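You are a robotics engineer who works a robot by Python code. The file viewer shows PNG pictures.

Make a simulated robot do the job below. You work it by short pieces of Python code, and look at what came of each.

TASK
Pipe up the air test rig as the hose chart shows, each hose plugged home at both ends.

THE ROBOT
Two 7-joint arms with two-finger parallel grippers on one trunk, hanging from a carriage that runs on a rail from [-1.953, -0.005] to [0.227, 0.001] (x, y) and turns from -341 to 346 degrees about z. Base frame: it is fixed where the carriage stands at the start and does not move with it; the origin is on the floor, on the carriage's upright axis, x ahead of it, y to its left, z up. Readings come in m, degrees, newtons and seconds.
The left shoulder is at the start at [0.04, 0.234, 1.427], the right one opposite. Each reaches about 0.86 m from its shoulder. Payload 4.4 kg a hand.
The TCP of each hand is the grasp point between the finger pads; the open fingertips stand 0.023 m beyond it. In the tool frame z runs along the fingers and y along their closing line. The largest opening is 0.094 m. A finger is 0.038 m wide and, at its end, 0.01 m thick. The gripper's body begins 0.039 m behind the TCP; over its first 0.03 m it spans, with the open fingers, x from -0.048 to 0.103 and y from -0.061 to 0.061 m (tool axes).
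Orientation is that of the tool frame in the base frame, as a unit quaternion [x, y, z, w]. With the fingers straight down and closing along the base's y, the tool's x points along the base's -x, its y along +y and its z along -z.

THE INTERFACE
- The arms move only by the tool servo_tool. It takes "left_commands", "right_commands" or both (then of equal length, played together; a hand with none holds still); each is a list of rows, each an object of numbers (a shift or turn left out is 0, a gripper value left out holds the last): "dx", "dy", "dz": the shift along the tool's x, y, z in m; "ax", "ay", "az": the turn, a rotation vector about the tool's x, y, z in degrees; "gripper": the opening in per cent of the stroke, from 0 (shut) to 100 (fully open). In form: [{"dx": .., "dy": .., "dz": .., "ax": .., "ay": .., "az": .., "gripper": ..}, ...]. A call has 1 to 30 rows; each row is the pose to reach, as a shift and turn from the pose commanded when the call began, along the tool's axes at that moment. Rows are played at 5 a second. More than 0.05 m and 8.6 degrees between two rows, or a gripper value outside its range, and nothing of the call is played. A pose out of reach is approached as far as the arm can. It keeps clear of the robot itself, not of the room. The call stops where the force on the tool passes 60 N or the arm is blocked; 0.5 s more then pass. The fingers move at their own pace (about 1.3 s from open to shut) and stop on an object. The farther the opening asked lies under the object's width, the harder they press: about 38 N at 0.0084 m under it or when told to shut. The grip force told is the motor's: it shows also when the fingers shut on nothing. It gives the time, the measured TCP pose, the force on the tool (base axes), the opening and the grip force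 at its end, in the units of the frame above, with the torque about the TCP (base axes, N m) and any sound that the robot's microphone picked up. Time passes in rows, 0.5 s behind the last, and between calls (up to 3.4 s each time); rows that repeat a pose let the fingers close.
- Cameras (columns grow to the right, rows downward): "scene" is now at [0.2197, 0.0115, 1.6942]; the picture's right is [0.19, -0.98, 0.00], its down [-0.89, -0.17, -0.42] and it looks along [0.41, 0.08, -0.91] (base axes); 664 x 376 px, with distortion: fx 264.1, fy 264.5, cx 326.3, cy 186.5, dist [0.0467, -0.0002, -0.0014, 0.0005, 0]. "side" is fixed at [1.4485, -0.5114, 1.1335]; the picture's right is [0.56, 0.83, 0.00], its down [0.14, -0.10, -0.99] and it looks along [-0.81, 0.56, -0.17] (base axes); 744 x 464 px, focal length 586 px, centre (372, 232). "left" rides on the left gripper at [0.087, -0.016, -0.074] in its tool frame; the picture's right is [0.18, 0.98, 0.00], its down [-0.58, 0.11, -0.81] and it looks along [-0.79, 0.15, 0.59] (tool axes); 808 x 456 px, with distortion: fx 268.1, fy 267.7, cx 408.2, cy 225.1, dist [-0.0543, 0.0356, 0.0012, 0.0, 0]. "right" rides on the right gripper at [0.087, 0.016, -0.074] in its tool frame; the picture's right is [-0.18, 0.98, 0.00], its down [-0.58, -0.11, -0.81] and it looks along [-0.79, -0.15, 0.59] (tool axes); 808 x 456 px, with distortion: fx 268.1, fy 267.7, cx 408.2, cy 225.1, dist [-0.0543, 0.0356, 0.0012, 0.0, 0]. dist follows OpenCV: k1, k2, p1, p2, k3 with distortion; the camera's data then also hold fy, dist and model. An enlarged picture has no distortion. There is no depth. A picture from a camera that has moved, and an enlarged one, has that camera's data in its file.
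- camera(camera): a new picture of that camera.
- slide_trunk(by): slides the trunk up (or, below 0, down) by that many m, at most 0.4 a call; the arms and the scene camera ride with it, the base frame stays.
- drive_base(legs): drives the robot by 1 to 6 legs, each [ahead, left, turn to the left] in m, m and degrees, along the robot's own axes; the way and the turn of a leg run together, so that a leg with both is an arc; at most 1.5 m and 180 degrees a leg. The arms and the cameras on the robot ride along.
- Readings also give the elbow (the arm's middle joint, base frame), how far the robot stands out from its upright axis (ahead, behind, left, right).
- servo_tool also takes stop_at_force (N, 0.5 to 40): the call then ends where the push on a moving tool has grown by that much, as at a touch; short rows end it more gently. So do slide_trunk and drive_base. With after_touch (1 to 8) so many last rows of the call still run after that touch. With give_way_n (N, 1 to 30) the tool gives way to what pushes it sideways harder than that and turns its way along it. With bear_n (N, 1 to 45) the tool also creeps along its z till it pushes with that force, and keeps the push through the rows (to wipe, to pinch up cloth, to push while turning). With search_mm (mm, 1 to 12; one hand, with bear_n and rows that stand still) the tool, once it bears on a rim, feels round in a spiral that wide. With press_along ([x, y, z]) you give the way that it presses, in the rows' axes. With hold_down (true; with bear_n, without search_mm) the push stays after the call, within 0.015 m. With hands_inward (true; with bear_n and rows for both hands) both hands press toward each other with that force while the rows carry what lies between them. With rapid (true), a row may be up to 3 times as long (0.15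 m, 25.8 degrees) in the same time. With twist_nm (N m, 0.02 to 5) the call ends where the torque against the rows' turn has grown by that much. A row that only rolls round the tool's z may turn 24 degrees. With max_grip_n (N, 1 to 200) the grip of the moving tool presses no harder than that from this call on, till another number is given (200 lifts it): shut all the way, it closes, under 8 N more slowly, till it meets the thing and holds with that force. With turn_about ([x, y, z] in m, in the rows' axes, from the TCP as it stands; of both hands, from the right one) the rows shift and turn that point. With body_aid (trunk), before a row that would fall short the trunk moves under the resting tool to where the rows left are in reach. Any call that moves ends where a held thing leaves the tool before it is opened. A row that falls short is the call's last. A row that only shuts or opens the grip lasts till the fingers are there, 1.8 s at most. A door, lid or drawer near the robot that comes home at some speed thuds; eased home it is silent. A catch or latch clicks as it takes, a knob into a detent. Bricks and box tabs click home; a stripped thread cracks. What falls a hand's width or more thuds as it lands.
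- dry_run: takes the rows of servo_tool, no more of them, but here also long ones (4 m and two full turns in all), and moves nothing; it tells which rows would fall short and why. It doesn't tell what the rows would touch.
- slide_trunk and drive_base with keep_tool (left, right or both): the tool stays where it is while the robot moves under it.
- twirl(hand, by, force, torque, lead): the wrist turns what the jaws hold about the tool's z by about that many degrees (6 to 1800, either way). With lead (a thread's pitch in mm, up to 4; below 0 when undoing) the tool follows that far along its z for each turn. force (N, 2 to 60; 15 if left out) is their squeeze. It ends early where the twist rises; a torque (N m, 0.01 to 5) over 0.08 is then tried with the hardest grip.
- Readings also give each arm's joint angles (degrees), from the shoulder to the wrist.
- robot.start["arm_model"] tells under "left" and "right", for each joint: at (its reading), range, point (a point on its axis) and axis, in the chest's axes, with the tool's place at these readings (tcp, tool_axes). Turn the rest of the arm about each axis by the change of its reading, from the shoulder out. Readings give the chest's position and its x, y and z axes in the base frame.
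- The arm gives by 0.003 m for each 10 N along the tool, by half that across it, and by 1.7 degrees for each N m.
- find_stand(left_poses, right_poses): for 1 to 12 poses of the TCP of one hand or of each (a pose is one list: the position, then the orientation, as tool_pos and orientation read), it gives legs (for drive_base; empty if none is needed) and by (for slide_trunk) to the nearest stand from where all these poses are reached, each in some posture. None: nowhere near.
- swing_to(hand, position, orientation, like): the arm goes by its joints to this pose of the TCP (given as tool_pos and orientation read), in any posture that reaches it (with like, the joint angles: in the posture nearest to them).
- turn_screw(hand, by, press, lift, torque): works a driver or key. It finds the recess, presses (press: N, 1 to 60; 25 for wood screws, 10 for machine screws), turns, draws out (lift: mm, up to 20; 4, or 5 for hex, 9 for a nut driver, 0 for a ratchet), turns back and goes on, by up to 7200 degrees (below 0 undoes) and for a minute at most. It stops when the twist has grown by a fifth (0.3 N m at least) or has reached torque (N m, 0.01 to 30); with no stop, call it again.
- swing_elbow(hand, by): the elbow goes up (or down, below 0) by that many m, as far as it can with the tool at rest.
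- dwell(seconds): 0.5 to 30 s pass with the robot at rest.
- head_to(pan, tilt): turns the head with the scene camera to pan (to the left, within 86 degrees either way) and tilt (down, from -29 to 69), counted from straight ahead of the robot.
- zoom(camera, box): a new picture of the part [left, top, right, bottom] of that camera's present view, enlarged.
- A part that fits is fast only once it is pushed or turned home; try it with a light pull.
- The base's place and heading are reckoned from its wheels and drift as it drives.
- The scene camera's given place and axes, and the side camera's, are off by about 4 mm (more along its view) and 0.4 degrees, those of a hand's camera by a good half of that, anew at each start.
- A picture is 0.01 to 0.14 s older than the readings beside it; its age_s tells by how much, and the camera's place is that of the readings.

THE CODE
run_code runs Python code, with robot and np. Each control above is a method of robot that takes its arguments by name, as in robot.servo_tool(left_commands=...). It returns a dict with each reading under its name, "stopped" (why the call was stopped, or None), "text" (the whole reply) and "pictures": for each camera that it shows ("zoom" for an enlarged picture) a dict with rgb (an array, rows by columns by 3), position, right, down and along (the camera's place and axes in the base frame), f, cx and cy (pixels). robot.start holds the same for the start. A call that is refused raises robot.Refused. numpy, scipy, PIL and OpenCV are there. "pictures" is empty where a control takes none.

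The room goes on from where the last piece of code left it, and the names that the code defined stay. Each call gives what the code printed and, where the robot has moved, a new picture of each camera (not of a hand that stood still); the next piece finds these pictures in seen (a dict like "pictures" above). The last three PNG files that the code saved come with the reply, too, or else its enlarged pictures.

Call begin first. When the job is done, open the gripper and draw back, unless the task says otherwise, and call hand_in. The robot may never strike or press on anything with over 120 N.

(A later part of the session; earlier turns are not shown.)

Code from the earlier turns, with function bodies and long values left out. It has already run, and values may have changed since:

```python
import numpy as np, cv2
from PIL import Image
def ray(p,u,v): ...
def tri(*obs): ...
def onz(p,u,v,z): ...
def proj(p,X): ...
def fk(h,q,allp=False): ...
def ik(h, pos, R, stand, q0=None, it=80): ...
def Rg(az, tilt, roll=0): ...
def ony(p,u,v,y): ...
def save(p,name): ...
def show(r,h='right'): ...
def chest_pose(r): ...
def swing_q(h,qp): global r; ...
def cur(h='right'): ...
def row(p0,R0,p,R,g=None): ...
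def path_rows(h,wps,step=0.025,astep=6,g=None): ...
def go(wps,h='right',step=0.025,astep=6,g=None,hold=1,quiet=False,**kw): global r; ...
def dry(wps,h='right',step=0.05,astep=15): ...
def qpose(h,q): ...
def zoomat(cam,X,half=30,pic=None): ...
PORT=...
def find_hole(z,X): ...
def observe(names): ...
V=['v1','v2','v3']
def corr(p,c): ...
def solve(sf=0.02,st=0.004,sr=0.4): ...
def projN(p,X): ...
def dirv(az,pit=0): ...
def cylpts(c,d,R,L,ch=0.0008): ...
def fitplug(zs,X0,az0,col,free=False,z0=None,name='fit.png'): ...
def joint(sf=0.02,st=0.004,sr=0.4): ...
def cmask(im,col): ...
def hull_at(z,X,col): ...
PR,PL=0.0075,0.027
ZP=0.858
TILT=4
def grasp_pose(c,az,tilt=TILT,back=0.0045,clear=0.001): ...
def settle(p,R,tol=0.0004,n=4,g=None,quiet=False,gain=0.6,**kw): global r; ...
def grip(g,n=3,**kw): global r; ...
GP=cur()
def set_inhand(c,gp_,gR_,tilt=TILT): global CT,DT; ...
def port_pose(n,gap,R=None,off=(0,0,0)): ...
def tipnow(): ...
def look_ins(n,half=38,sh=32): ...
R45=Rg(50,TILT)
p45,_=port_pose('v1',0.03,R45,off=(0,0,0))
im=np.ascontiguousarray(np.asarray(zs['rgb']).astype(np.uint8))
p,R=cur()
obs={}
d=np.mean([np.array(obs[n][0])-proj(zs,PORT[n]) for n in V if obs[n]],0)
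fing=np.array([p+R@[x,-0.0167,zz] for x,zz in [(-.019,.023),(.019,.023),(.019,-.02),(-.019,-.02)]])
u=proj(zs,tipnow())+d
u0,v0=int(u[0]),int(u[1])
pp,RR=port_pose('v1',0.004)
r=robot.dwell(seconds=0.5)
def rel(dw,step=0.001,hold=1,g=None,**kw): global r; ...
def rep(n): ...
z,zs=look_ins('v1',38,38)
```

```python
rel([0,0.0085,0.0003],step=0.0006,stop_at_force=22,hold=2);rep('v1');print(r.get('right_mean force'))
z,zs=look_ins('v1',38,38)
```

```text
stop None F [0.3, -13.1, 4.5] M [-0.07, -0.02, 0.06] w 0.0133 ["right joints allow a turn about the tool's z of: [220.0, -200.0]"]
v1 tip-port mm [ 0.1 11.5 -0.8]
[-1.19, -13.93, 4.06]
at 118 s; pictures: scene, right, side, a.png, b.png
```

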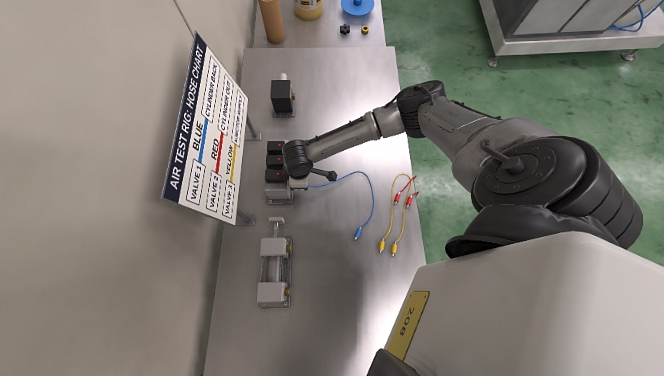

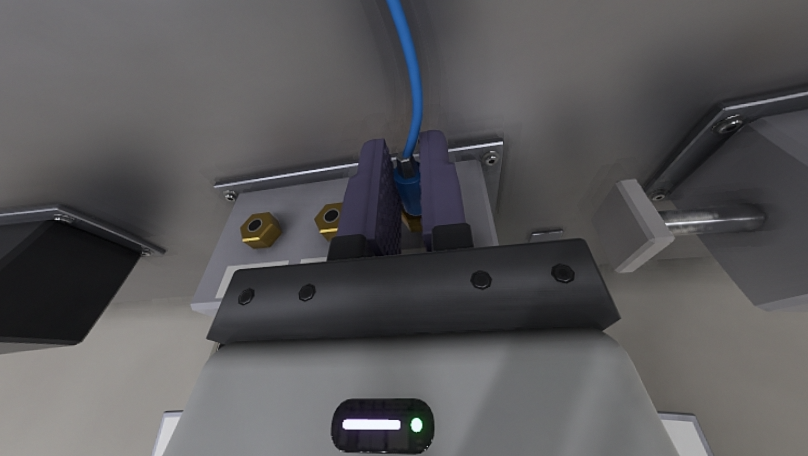

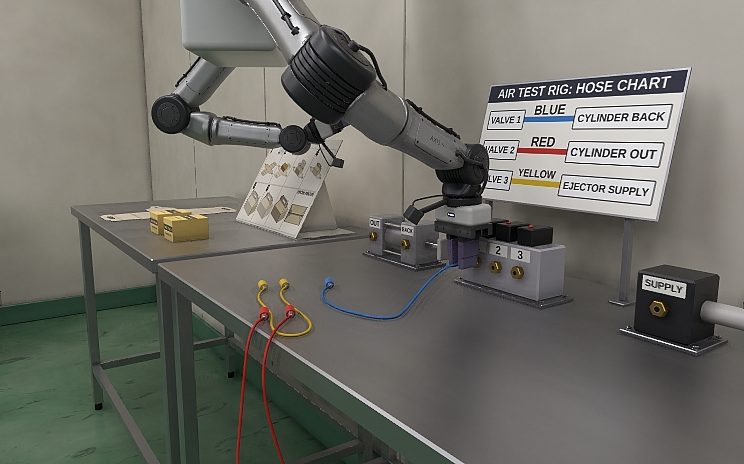

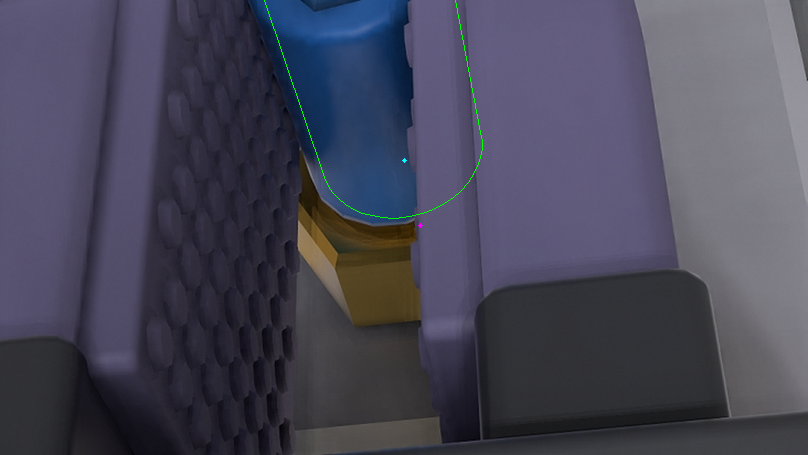

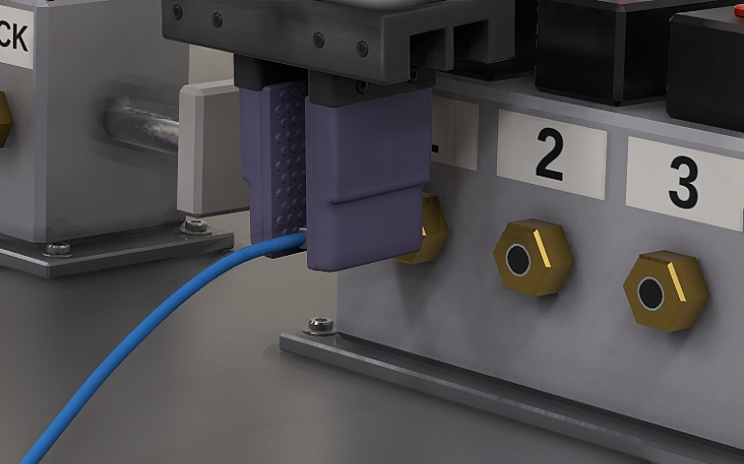

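```python
print(r['text'][-400:]);print([k for k in r.keys()])
rel([0,0.002,0.0003],step=0.0004,stop_at_force=14,hold=3);rep('v1');print(r.get('right_mean force'))
z,zs=look_ins('v1',38,38)
```

```text
, 14.0]
right_elbow: [0.736, -0.087, 1.2077]
right joints allow a turn about the tool's z of: [220.0, -200.0]
trunk travel left (down, up): [-0.581, 0.189]
robot x, y, heading: [0.2261, -0.0024, 58.9]
stands out: [0.476, 0.297, 0.357, 0.567]
chest position: [0.2211, -0.0003, 1.4432]
chest axes: [[0.5195, 0.8545, -0.0016], [-0.8545, 0.5195, -0.001], [0.0, 0.0018, 1.0]]
head pan, tilt: [-60.1, 68.8]
['stopped', 'text', 'time_s', 'left_tool_pos', 'left_orientation', 'left_wrist_force', 'left_mean force', 'left_moment', 'left_gripper_width', 'left_grasp_force', 'left_joint angles', 'left_elbow', 'right_tool_pos', 'right_orientation', 'right_wrist_force', 'right_mean force', 'right_moment', 'right_gripper_width', 'right_grasp_force', 'right_joint angles', 'right_elbow', "right joints allow a turn about the tool's z of", 'trunk travel left (down, up)', 'robot x, y, heading', 'stands out', 'chest position', 'chest axes', 'head pan, tilt', 'pictures']
stop None F [0.7, -17.7, 2.7] M [0.14, 0.08, 0.06] w 0.0133 ["right joints allow a turn about the tool's z of: [220.0, -200.0]", 'heard: snap']
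v1 tip-port mm [ 0.2 11.6 -0.7]
[0.4, -17.53, 2.81]
at 120 s; pictures: scene, side, a.png, b.png
```

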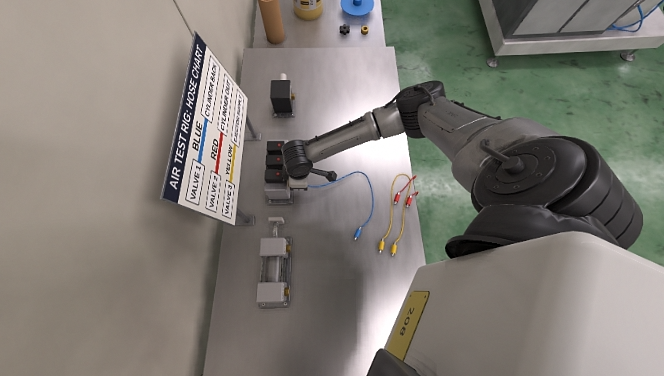

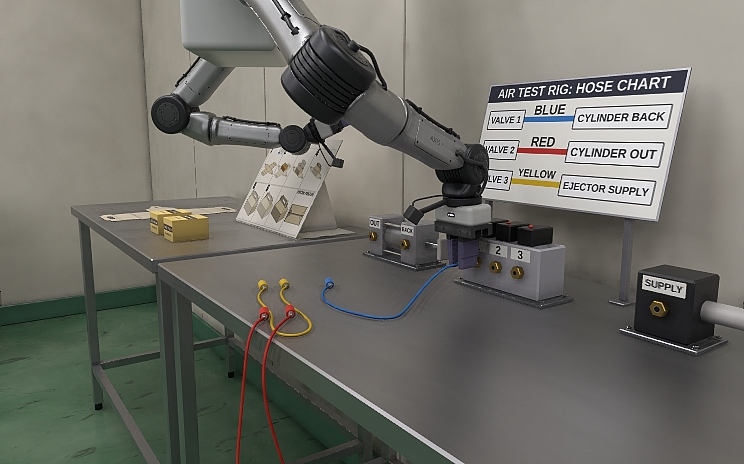

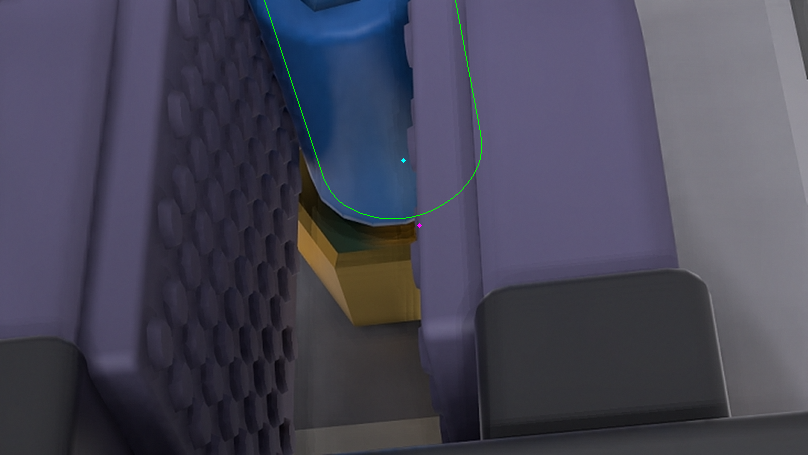

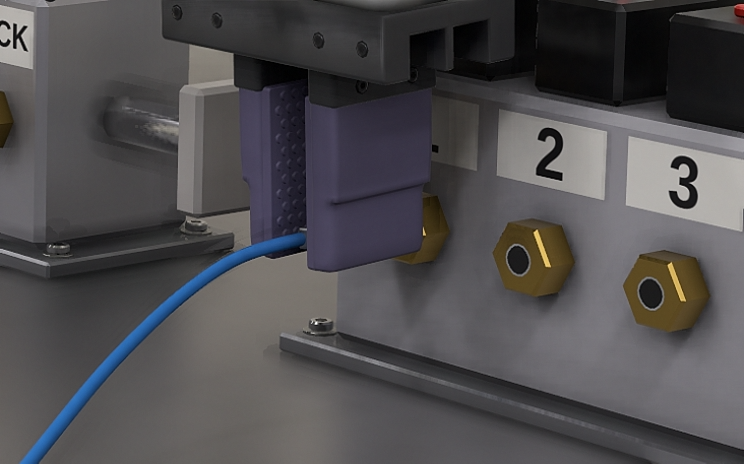

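```python
zs=zoomat('side',np.array([.687,.25,.96]),40);save(zs,'c.png')
zs=zoomat('scene',np.array([.687,.25,.96]),32);save(zs,'b.png')
for i in range(5):
    rel([0,-0.0015,0],step=0.0005,hold=3);rep('v1');print(r.get('right_mean force'))
    if r['right_mean force'][1]>4:break
z=zoomat('right',PORT['v1'],38);save(z,'a.png')
```

```text
stop None F [-1.0, -13.6, 1.8] M [-0.03, 0.03, 0.09] w 0.0133 ["right joints allow a turn about the tool's z of: [220.0, -200.0]"]
v1 tip-port mm [ 0.2 11.7 -0.7]
[-0.91, -12.88, 1.66]
stop None F [0.7, -7.7, -2.6] M [-0.05, 0.01, 0.03] w 0.0133 ["right joints allow a turn about the tool's z of: [220.0, -200.0]"]
v1 tip-port mm [ 0.2 11.7 -0.7]
[0.15, -8.3, -2.46]
stop None F [-0.6, -5.0, -1.1] M [-0.13, 0.04, 0.02] w 0.0133 ["right joints allow a turn about the tool's z of: [220.0, -220.0]"]
v1 tip-port mm [ 0.1 11.7 -0.8]
[0.0, -5.47, -1.0]
stop None F [0.5, -0.2, -4.5] M [-0.13, 0.03, -0.03] w 0.0133 ["right joints allow a turn about the tool's z of: [220.0, -220.0]"]
v1 tip-port mm [ 0.2 11.7 -0.7]
[0.92, -1.56, -4.14]
stop None F [0.8, 0.5, -3.9] M [-0.1, -0.01, -0.02] w 0.0133 ["right joints allow a turn about the tool's z of: [220.0, -220.0]"]
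v1 tip-port mm [ 0.1 11.6 -0.8]
[0.71, 0.54, -3.96]
at 126 s; pictures: scene, side, c.png, b.png, a.png
```

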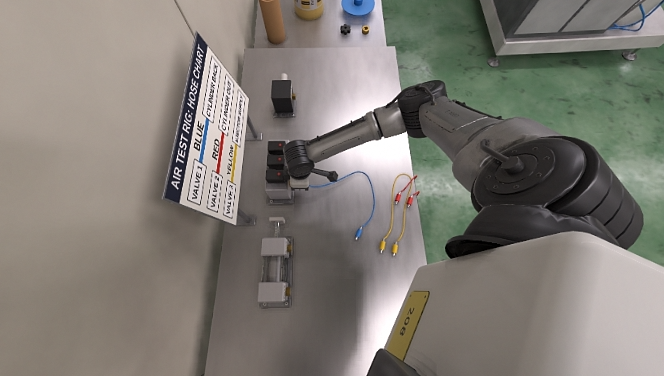

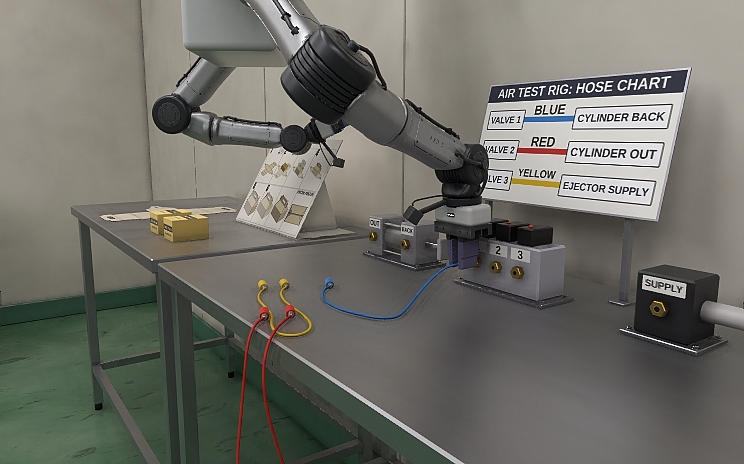

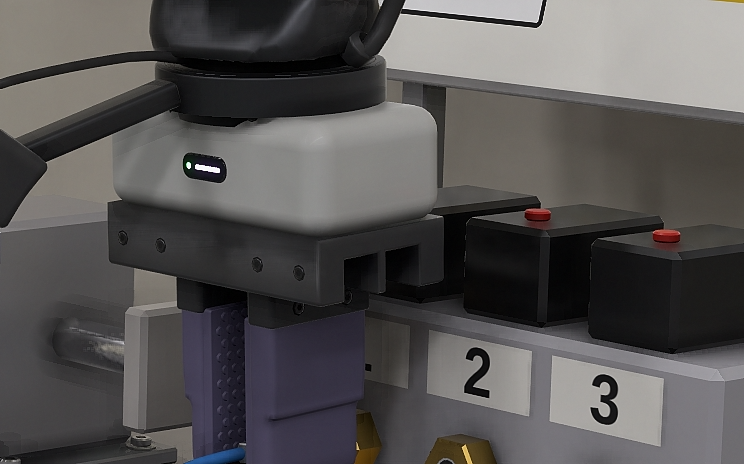

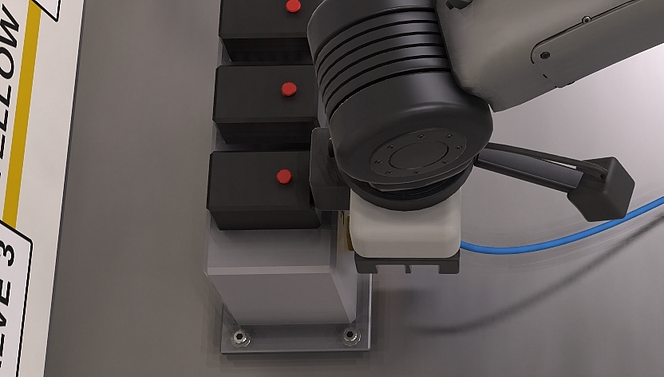

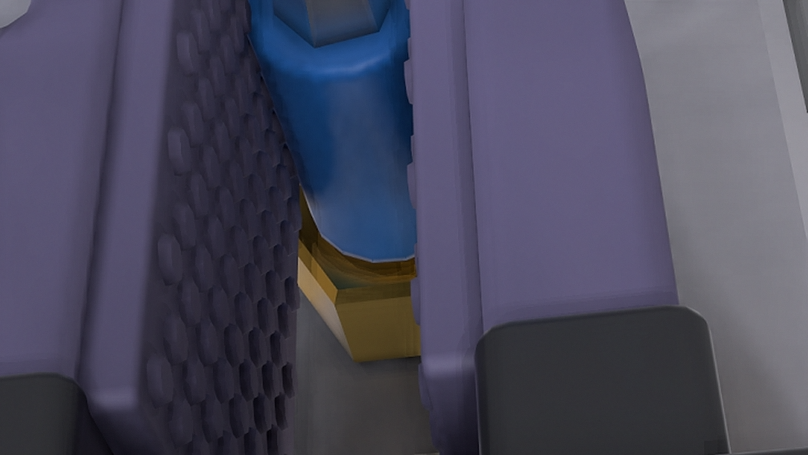

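```python
rel([0,-0.0025,-0.0007],step=0.0005,hold=3);rep('v1');print(r.get('right_mean force'))
fy=r['right_mean force'][1]
rel([0,min(0.003,fy/2500),0],step=0.0005,hold=3);rep('v1');print(r.get('right_mean force'))
```

```text
stop None F [-0.2, 3.5, -1.7] M [0.02, 0.0, -0.04] w 0.0133 ["right joints allow a turn about the tool's z of: [220.0, -220.0]"]
v1 tip-port mm [ 0.2 11.6 -0.7]
[0.37, 3.53, -1.95]
stop None F [-0.6, 2.6, 0.2] M [0.08, 0.0, -0.04] w 0.0133 ["right joints allow a turn about the tool's z of: [220.0, -220.0]"]
v1 tip-port mm [ 0.2 11.6 -0.7]
[0.03, 2.2, -0.66]
at 129 s; pictures: scene, side
```

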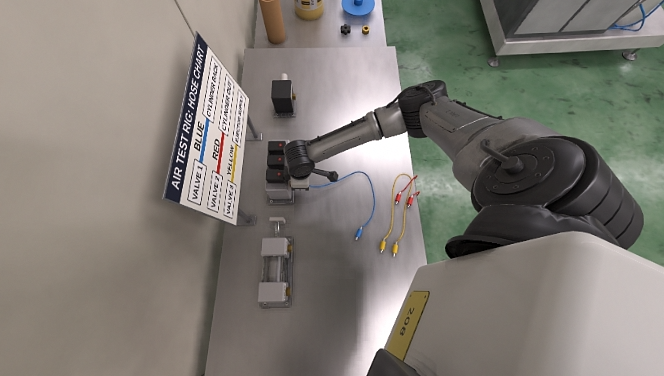

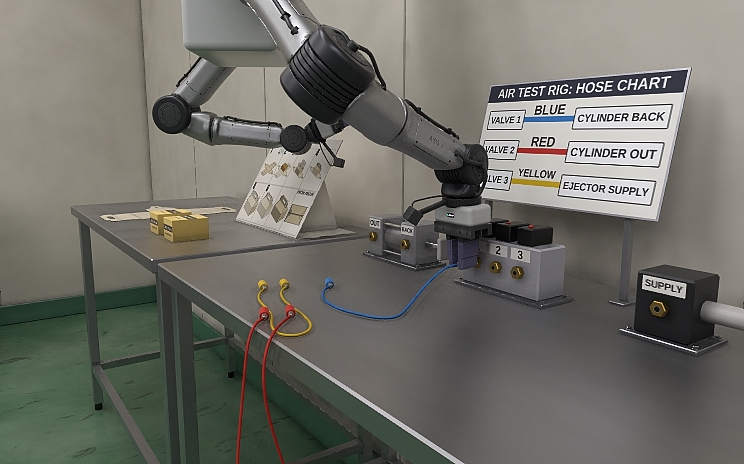

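```python
def release():
    grip(28,4)
    p,R=cur();go([(p+[0,-.006,.004],R),(p+[0,-.02,.045],R)],step=0.008,hold=1)
release()
zs=zoomat('side',PORT['v1']+[0,-.01,0],38);save(zs,'b.png')
cB=np.array([.5276,.0287,ZP])
go([([.62,.13,.97],Rg(120,0)),([.53,.035,.93],Rg(153,0))],step=0.02,hold=2,g=30)
z=zoomat('right',cB,60)
xB=fitplug([z],cB,153,'blue',z0=ZP,name='a.png')
```

```text
stop: None | t 130.6 | pos [0.6872, 0.2148, 0.9186] q [-0.706, 0.708, 0.022, 0.023] F [-0.6, -0.7, -0.3] w 0.0265 gf 0.1
   joints [29.8, 46.8, -66.0, 93.4, 48.2, -66.6, 14.3] elbow [0.7353, -0.0917, 1.2089] base [0.2261, -0.0024, 58.9] chest [0.2201, 0.0007, 1.4433]
stop: None | t 132.4 | pos [0.687, 0.1939, 0.9643] q [-0.706, 0.708, 0.022, 0.023] F [0.3, -0.2, -0.4] w 0.0265 gf 0.0
   joints [29.6, 52.7, -64.4, 103.5, 49.6, -70.5, 17.3] elbow [0.7517, -0.1198, 1.2361] base [0.2261, -0.0024, 58.9] chest [0.2202, 0.0007, 1.4433]
stop: None | t 135.6 | pos [0.5303, 0.0363, 0.9316] q [0.973, -0.233, -0.002, 0.001] F [0.0, -0.8, -0.2] w 0.0282 gf 0.0
   joints [20.8, 57.5, -86.9, 124.7, 25.3, -69.5, -15.5] elbow [0.743, -0.1733, 1.23] base [0.2261, -0.0024, 58.9] chest [0.22, 0.0007, 1.4431]
blue [  0.5277   0.0287   0.858  153.4612  -0.0376] rms mm 0.28
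at 136 s; pictures: scene, right, side, b.png, a.png
```

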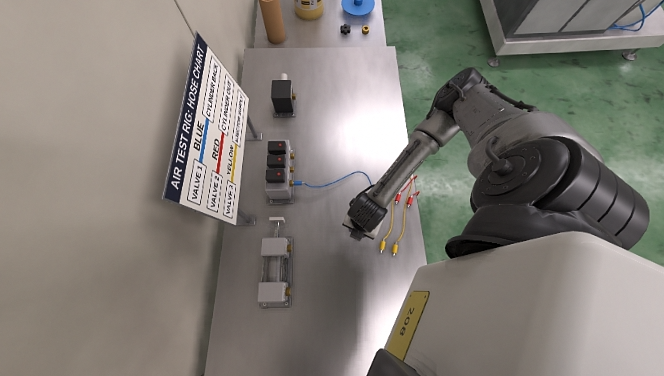

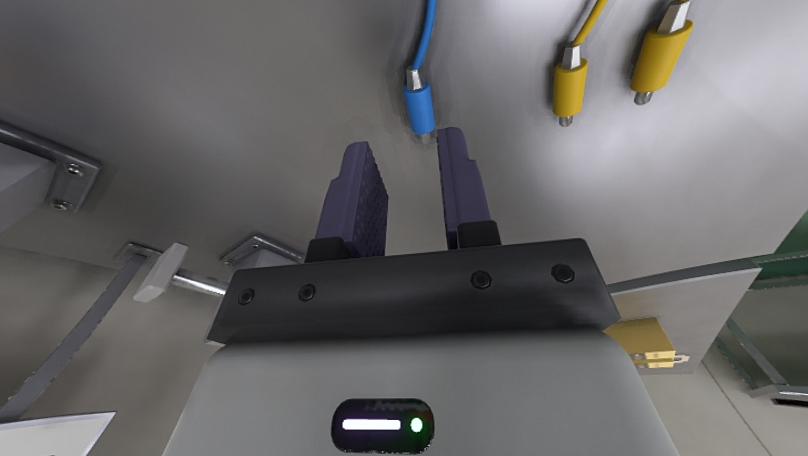

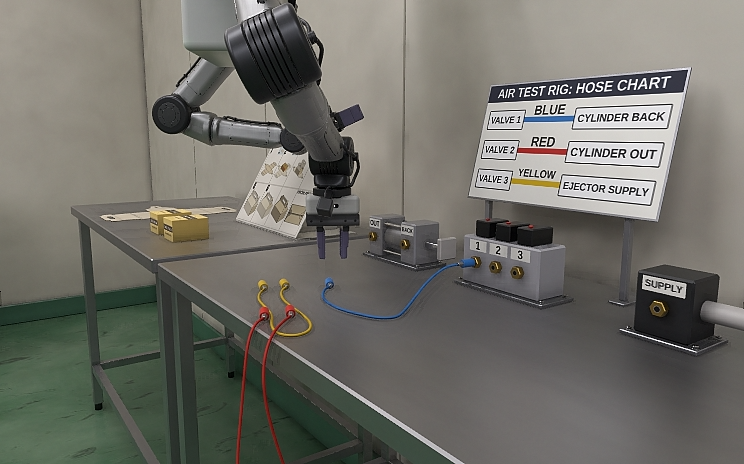

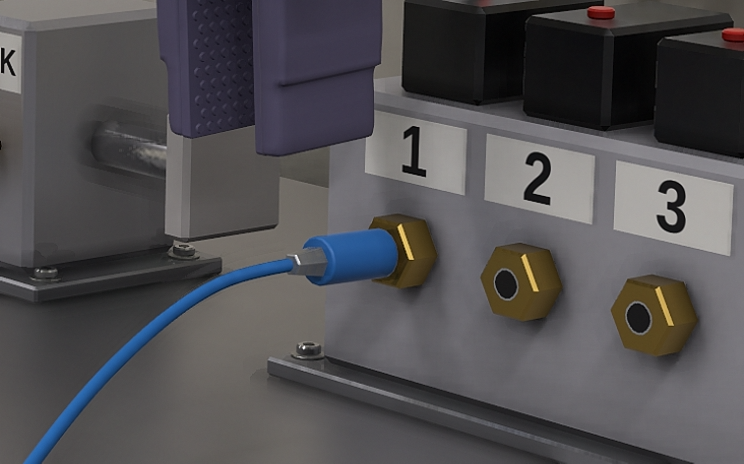

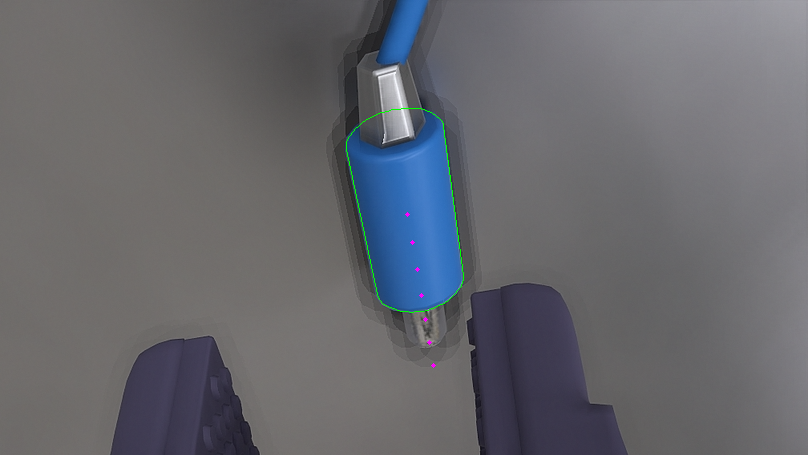

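```python
def pick(c,az,col,tilt=4,back=0.0045,g=30,clear=0.001):
    global TILT,GP
    TILT=tilt
    gp,gR=grasp_pose(c,az,tilt,back,clear)
    go([(gp+[0,0,.022],gR)],g=g,step=0.012,hold=3)
    z=zoomat('right',np.array(c)+[0,0,.005],55)
    x=fitplug([z],c,az,col,z0=ZP,name='a.png')
    if np.linalg.norm(x[:2]-np.array(c)[:2])>0.004 or abs(x[3]-az)>6:
        print('plug not where expected');return False
    c=np.r_[(x[:2]+np.array(c)[:2])/2,ZP];az=(x[3]+az)/2
    gp,gR=grasp_pose(c,az,tilt,back,clear)
    go([(gp+[0,0,.001],gR)],step=0.003,stop_at_force=4,hold=2)
    if r['stopped']:return False
    settle(gp,gR,tol=0.0007,n=2)
    grip(0,4);GP=cur()
    set_inhand(np.r_[c[:2],0.8577],GP[0],GP[1],tilt)
    z=zoomat('right',np.array(c)+[0,0,.003],45);save(z,'b.png')
    return 0.011<r['right_gripper_width']<0.0155
def side_check(n,names,az=50,gap=0.03,half=38,R45=None,move=True):
    R45=Rg(az,TILT) if R45 is None else R45
    if move:
        p45,_=port_pose(n,gap,R45)
        go([(p45,R45)],step=0.01,astep=4,hold=3)
    zs=zoomat('side',PORT[n]+[0,-.012,0],half)
    im=np.ascontiguousarray(np.asarray(zs['rgb']).astype(np.uint8));p,R=cur();ds=[]
    for m in names:
        sh=np.array([-18,21.7])*zs['f']/3577
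        zz=dict(zs);zz['cx']=zs['cx']+sh[0];zz['cy']=zs['cy']+sh[1]
        e=find_hole(zz,PORT[m]);print(m,e,proj(zs,PORT[m]))
        if e:ds.append(np.array(e[0])-proj(zs,PORT[m]))
    d=np.mean(ds,0) if ds else np.array([-18,21.7])*zs['f']/3577
    print('offset px',d,'mm/px',np.linalg.norm(PORT[n]-zs['position'])/zs['f']*1000,zs['f'])
    cv2.polylines(im,[(cv2.convexHull(projN(zs,cylpts(p+R@CT,R@DT,PR,PL)).astype(np.float32))+d).round().astype(np.int32)],True,(0,255,0),1)
    u=proj(zs,tipnow())+d;cv2.circle(im,(int(round(u[0])),int(round(u[1]))),1,(255,0,255),-1)
    Image.fromarray(im).save('b.png')
    u0,v0=int(u[0]),int(u[1])
    Image.fromarray(im[v0-45:v0+45,max(0,u0-120):u0+30]).resize((900,540),Image.LANCZOS).save('c.png')
    return zs
ok=pick(xB[:3],xB[3],'blue')
if ok:
    p,R=cur()
    go([(p+[0,0,.045],R)],step=0.01)
    pp,RR=port_pose('back',0.04)
    go([(np.array([.50,.10,.925]),Rg(120,TILT)),(pp,RR)],step=0.012,astep=4,hold=1)
    side_check('back',['back'],az=55)
```

```text
stop: None | t 137.1 | pos [0.5382, 0.0239, 0.8945] q [0.973, -0.229, -0.031, -0.006] F [-0.4, -0.5, 0.7] w 0.0282 gf 0.0
   joints [18.6, 58.2, -87.5, 118.3, 24.9, -59.3, -18.2] elbow [0.7376, -0.1802, 1.233] base [0.2261, -0.0024, 58.9] chest [0.2201, 0.0007, 1.4431]
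blue [  0.5263   0.0304   0.858  153.7273   0.0193] rms mm 0.28
stop: None | t 139.1 | pos [0.5368, 0.0231, 0.8759] q [0.973, -0.228, -0.036, -0.01] F [0.1, -0.2, 1.3] w 0.0282 gf 0.1
   joints [17.8, 56.6, -87.7, 114.5, 24.3, -56.4, -18.8] elbow [0.731, -0.1768, 1.2222] base [0.2261, -0.0024, 58.9] chest [0.2201, 0.0007, 1.4431]
settled [[-0.3, -1.2, 1.3], [0.1, 0.8, 0.6]] [ 1.056  -0.9281  0.0307] 0.33 F [0.0, -0.3, 0.2]
stop: None | t 142.2 | pos [0.5382, 0.0236, 0.8747] q [0.973, -0.228, -0.033, -0.008] F [0.4, -0.6, -0.1] w 0.0134 gf 38.0
   joints [17.8, 56.3, -87.7, 114.3, 24.3, -56.8, -18.7] elbow [0.7314, -0.1784, 1.2203] base [0.2261, -0.0024, 58.9] chest [0.2201, 0.0007, 1.4431]
in hand [-0.0115  0.      0.0178] [-0.9976  0.      0.0698]
stop: None | t 143.6 | pos [0.537, 0.0236, 0.9188] q [0.973, -0.229, -0.033, -0.008] F [-0.4, 0.1, -0.2] w 0.0134 gf 38.4
   joints [19.0, 60.1, -86.7, 122.7, 25.5, -61.7, -17.8] elbow [0.7422, -0.1862, 1.2427] base [0.2261, -0.0024, 58.9] chest [0.2201, 0.0007, 1.4431]
stop: None | t 147.6 | pos [0.478, 0.1621, 0.9183] q [-0.706, 0.707, 0.025, 0.027] F [-0.7, 0.8, 1.2] w 0.0134 gf 37.9
   joints [14.1, 36.7, -68.1, 114.1, 23.7, -81.5, 37.0] elbow [0.6565, -0.1182, 1.1377] base [0.2261, -0.0024, 58.9] chest [0.2209, 0.0011, 1.4417]
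stop: None | t 150.1 | pos [0.4569, 0.1789, 0.9193] q [-0.462, 0.886, 0.015, 0.028] F [-0.6, 0.1, 0.1] w 0.0134 gf 38.3
   joints [7.6, 28.5, -59.4, 111.9, 17.5, -89.0, 65.2] elbow [0.6021, -0.117, 1.1072] base [0.2261, -0.0024, 58.9] chest [0.2204, 0.0009, 1.4431]
back ((382.0018310546875, 254.18301391601562), (18.784828186035156, 28.856037139892578), 171.7584228515625) [402.2987 233.7499]
offset px [-20.2969  20.4331] mm/px 0.3495983382113563 3573.1
at 150 s; pictures: scene, right, side, a.png, b.png, c.png
```

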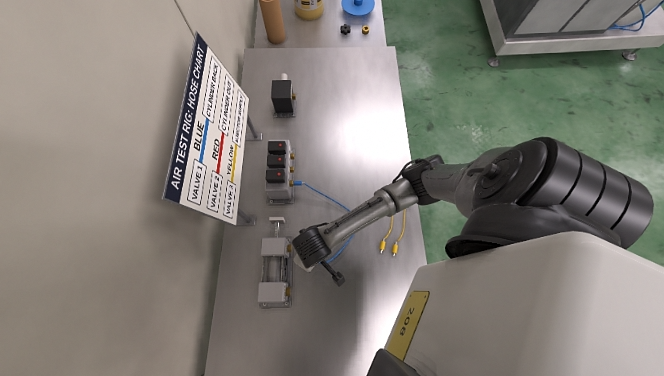

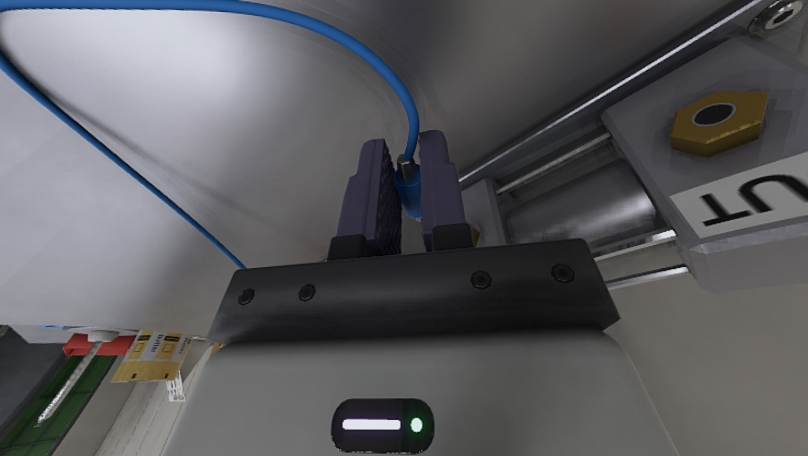

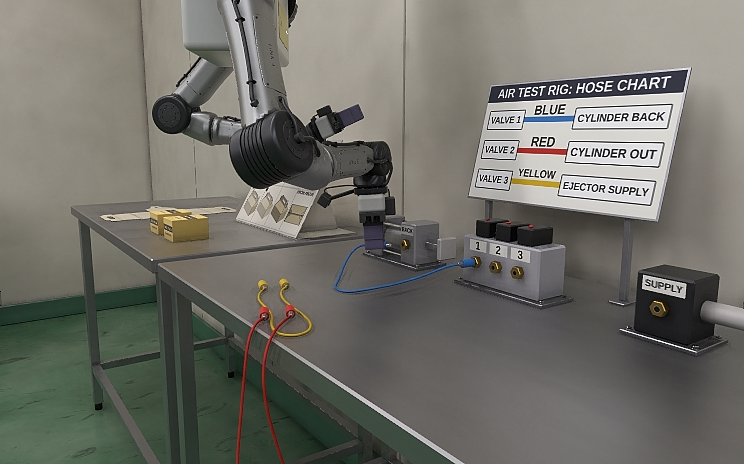

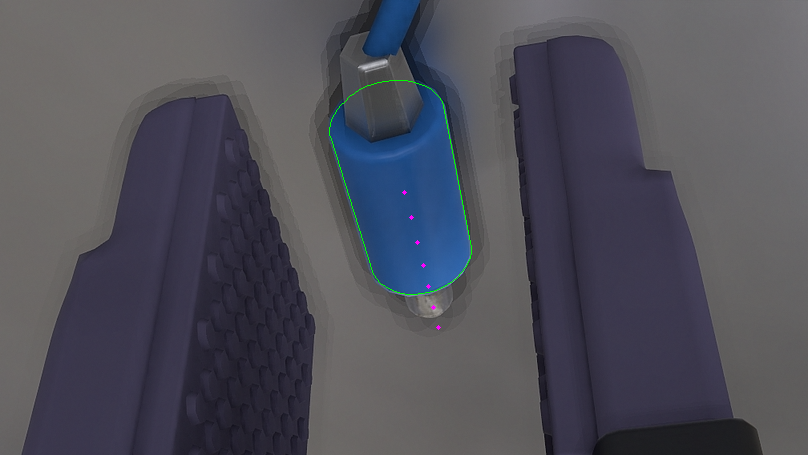

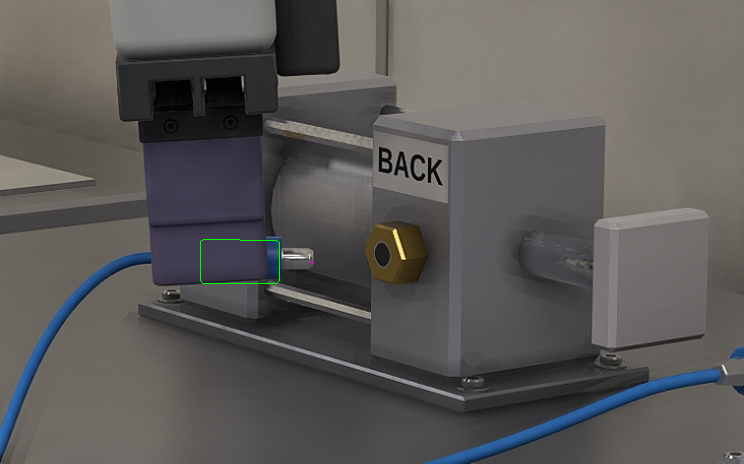

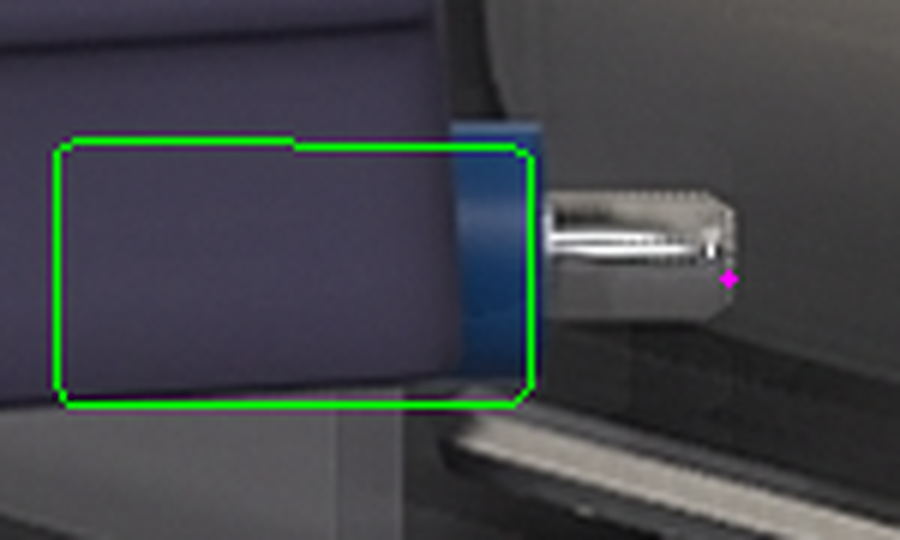

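```python
PORT['back'][2]-=0.0012
def stage(n,R=None,gap=0.004):
    pp,RR=port_pose(n,0.025,R)
    go([(pp,RR)],step=0.01,astep=4,hold=3,quiet=True)
    pp,RR=port_pose(n,gap,R)
    go([(pp,RR)],step=0.004,hold=2,stop_at_force=4)
    if r['stopped']:return
    settle(pp,RR,tol=0.0008,n=2);rep(n)
    return look_ins(n,38,38)
stage('back');
```

```text
stop: None | t 154.4 | pos [0.4774, 0.1996, 0.917] q [0.708, -0.705, -0.029, -0.025] F [0.8, -0.3, -0.8] w 0.0134 gf 38.2
   joints [17.5, 32.9, -67.9, 109.3, 26.2, -81.7, 35.3] elbow [0.6525, -0.0845, 1.1323] base [0.2261, -0.0024, 58.9] chest [0.2206, 0.0008, 1.4433]
settled [[-0.7, 1.2, -0.1], [1.0, 0.5, -0.3]] [ 0.8803  0.5087 -0.3114] 0.23 F [0.0, -0.3, -0.4]
back tip-port mm [ 0.9 -3.5 -0.3]
at 156 s; pictures: scene, right, side, a.png, b.png
```

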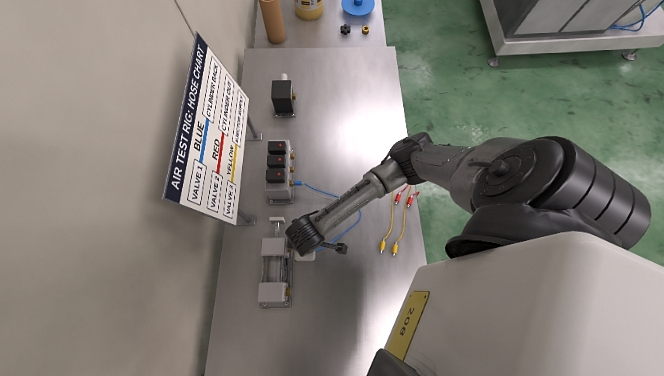

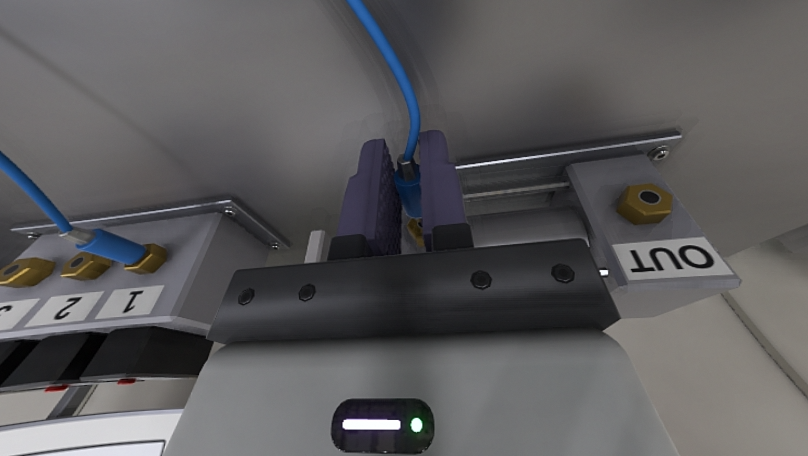

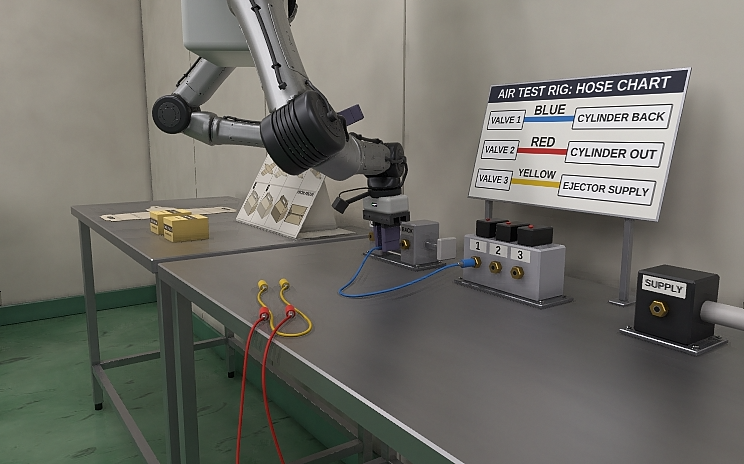

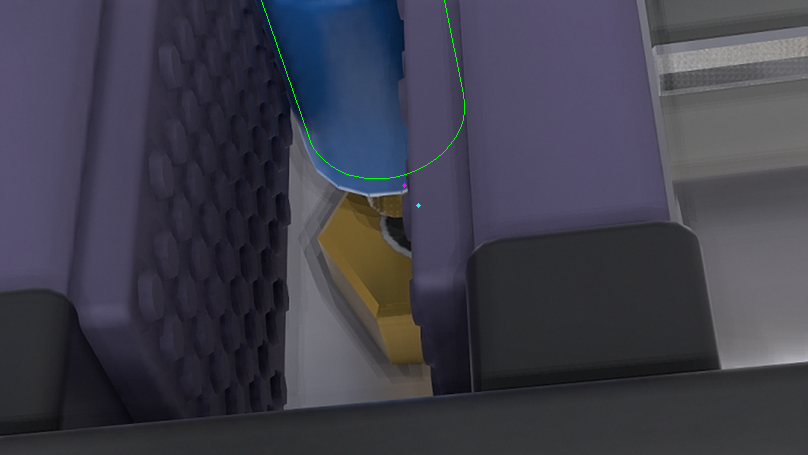

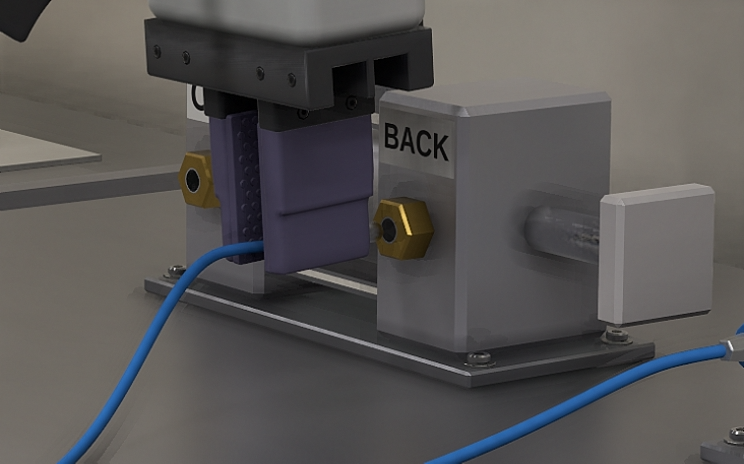

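```python
def rel(dw,step=0.001,hold=1,g=None,**kw):
    global r
    p0,R0=cur();dw=np.array(dw,float);n=max(1,int(np.ceil(np.linalg.norm(dw)/step)))
    rows=[row(p0,R0,p0+dw*(i+1)/n,R0,g) for i in range(n)];rows+=[rows[-1]]*hold
    r=robot.servo_tool(right_commands=rows,**kw)
    heard=[l for l in r['text'].split('\n') if 'heard' in l]
    print('  stop',bool(r['stopped']),'F',r.get('right_mean force',r['right_wrist_force']),'M',r['right_moment'],'w',r['right_gripper_width'],heard,end=' ')
    return bool(heard)
def depth(n):return (tipnow()-PORT[n])[1]
def insert(n,lat=(0,0)):
    if lat!=(0,0):rel([lat[0],0,lat[1]],hold=2);rep(n)
    rel([0,0.0045-depth(n),0],stop_at_force=5,hold=2);rep(n)
    if r['stopped'] and depth(n)<0.0025:
        print('on the rim');return False
    snap=rel([0,0.009,0],step=0.0007,stop_at_force=20,hold=3);rep(n)
    for i in range(8):
        if snap or r['right_wrist_force'][1]<-24:break
        snap=rel([0,0.0015,0],step=0.0005,hold=3);rep(n)
    return snap
def pulltest(n,F=5):
    d0=depth(n);r_=robot.dwell(seconds=0.5);f=np.array(r_['right_mean force'] if 'right_mean force' in r_ else r_['right_wrist_force'])
    for i in range(8):
        rel([np.clip(f[0]/6000,-.0005,.0005),-np.clip((F+1-f[1])/3000,0.001,0.004),np.clip(f[2]/6000,-.0007,.0007)],step=0.0007,hold=3);rep(n)
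        f=np.array(r['right_mean force'])
        if f[1]>F or depth(n)<d0-0.0015:break
    held=depth(n)>d0-0.0015
    rel([0,f[1]/3000,0],step=0.0007,hold=3);rep(n)
    return held
snap=insert('back',(-0.001,0))
print('snap',snap)
if snap:print('held',pulltest('back'))
z,zs=look_ins('back')
```

```text
stop False F [-0.03, -0.21, -0.21] M [-0.01, 0.01, 0.01] w 0.0134 [] back tip-port mm [-1.2 -4.2 -0.3]
  stop True F [0.1, 0.1, -1.2] M [0.01, 0.02, 0.0] w 0.0134 [] back tip-port mm [-1.   1.3  0. ]
on the rim
snap False
at 159 s; pictures: scene, right, side, a.png, b.png
```

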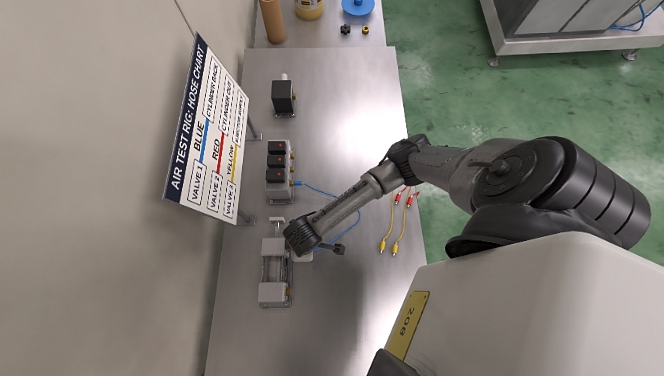

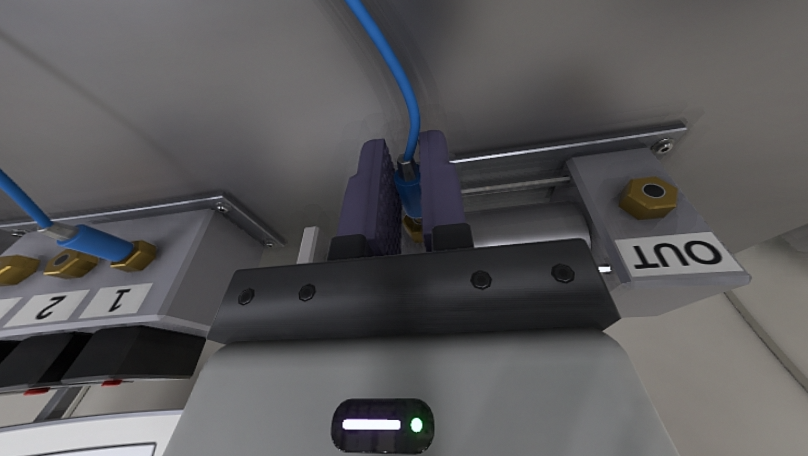

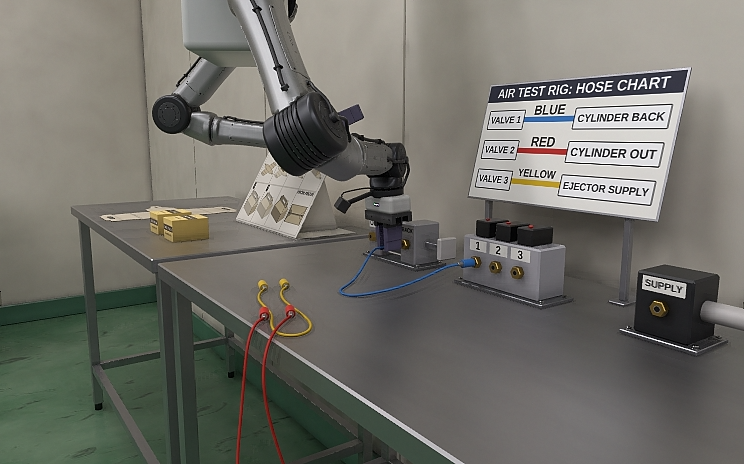

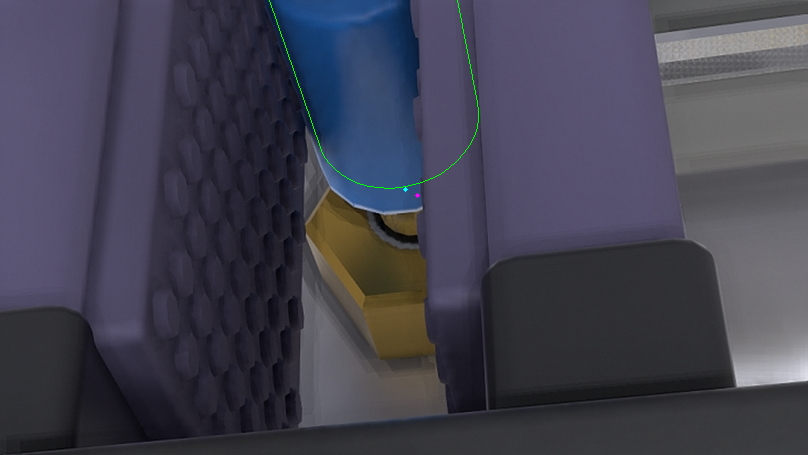

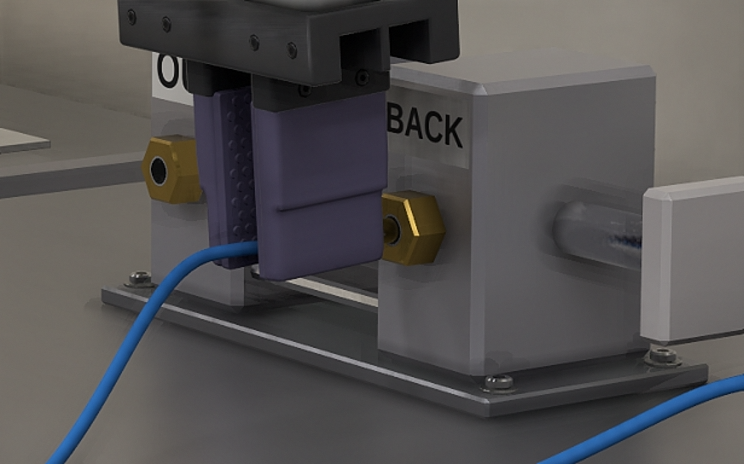

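```python
def big(z,u,v,w,h,name,k=8):
    im=np.asarray(z['rgb']).astype(np.uint8)[int(v-h):int(v+h),int(u-w):int(u+w)]
    im=(255*(im/255.)**0.6).astype(np.uint8)
    Image.fromarray(im).resize((2*w*k,2*h*k),Image.LANCZOS).save(name)
big(zs,392,232,55,40,'b.png')
big(z,390,230,90,70,'a.png',5)
r=robot.dwell(seconds=1);print(r['right_mean force'],r['right_moment']);rep('back')
```

```text
[0.04, -0.06, -0.39] [-0.01, 0.0, 0.03]
back tip-port mm [-1.7  1.2  0.7]
at 160 s; pictures: scene, side, b.png, a.png
```

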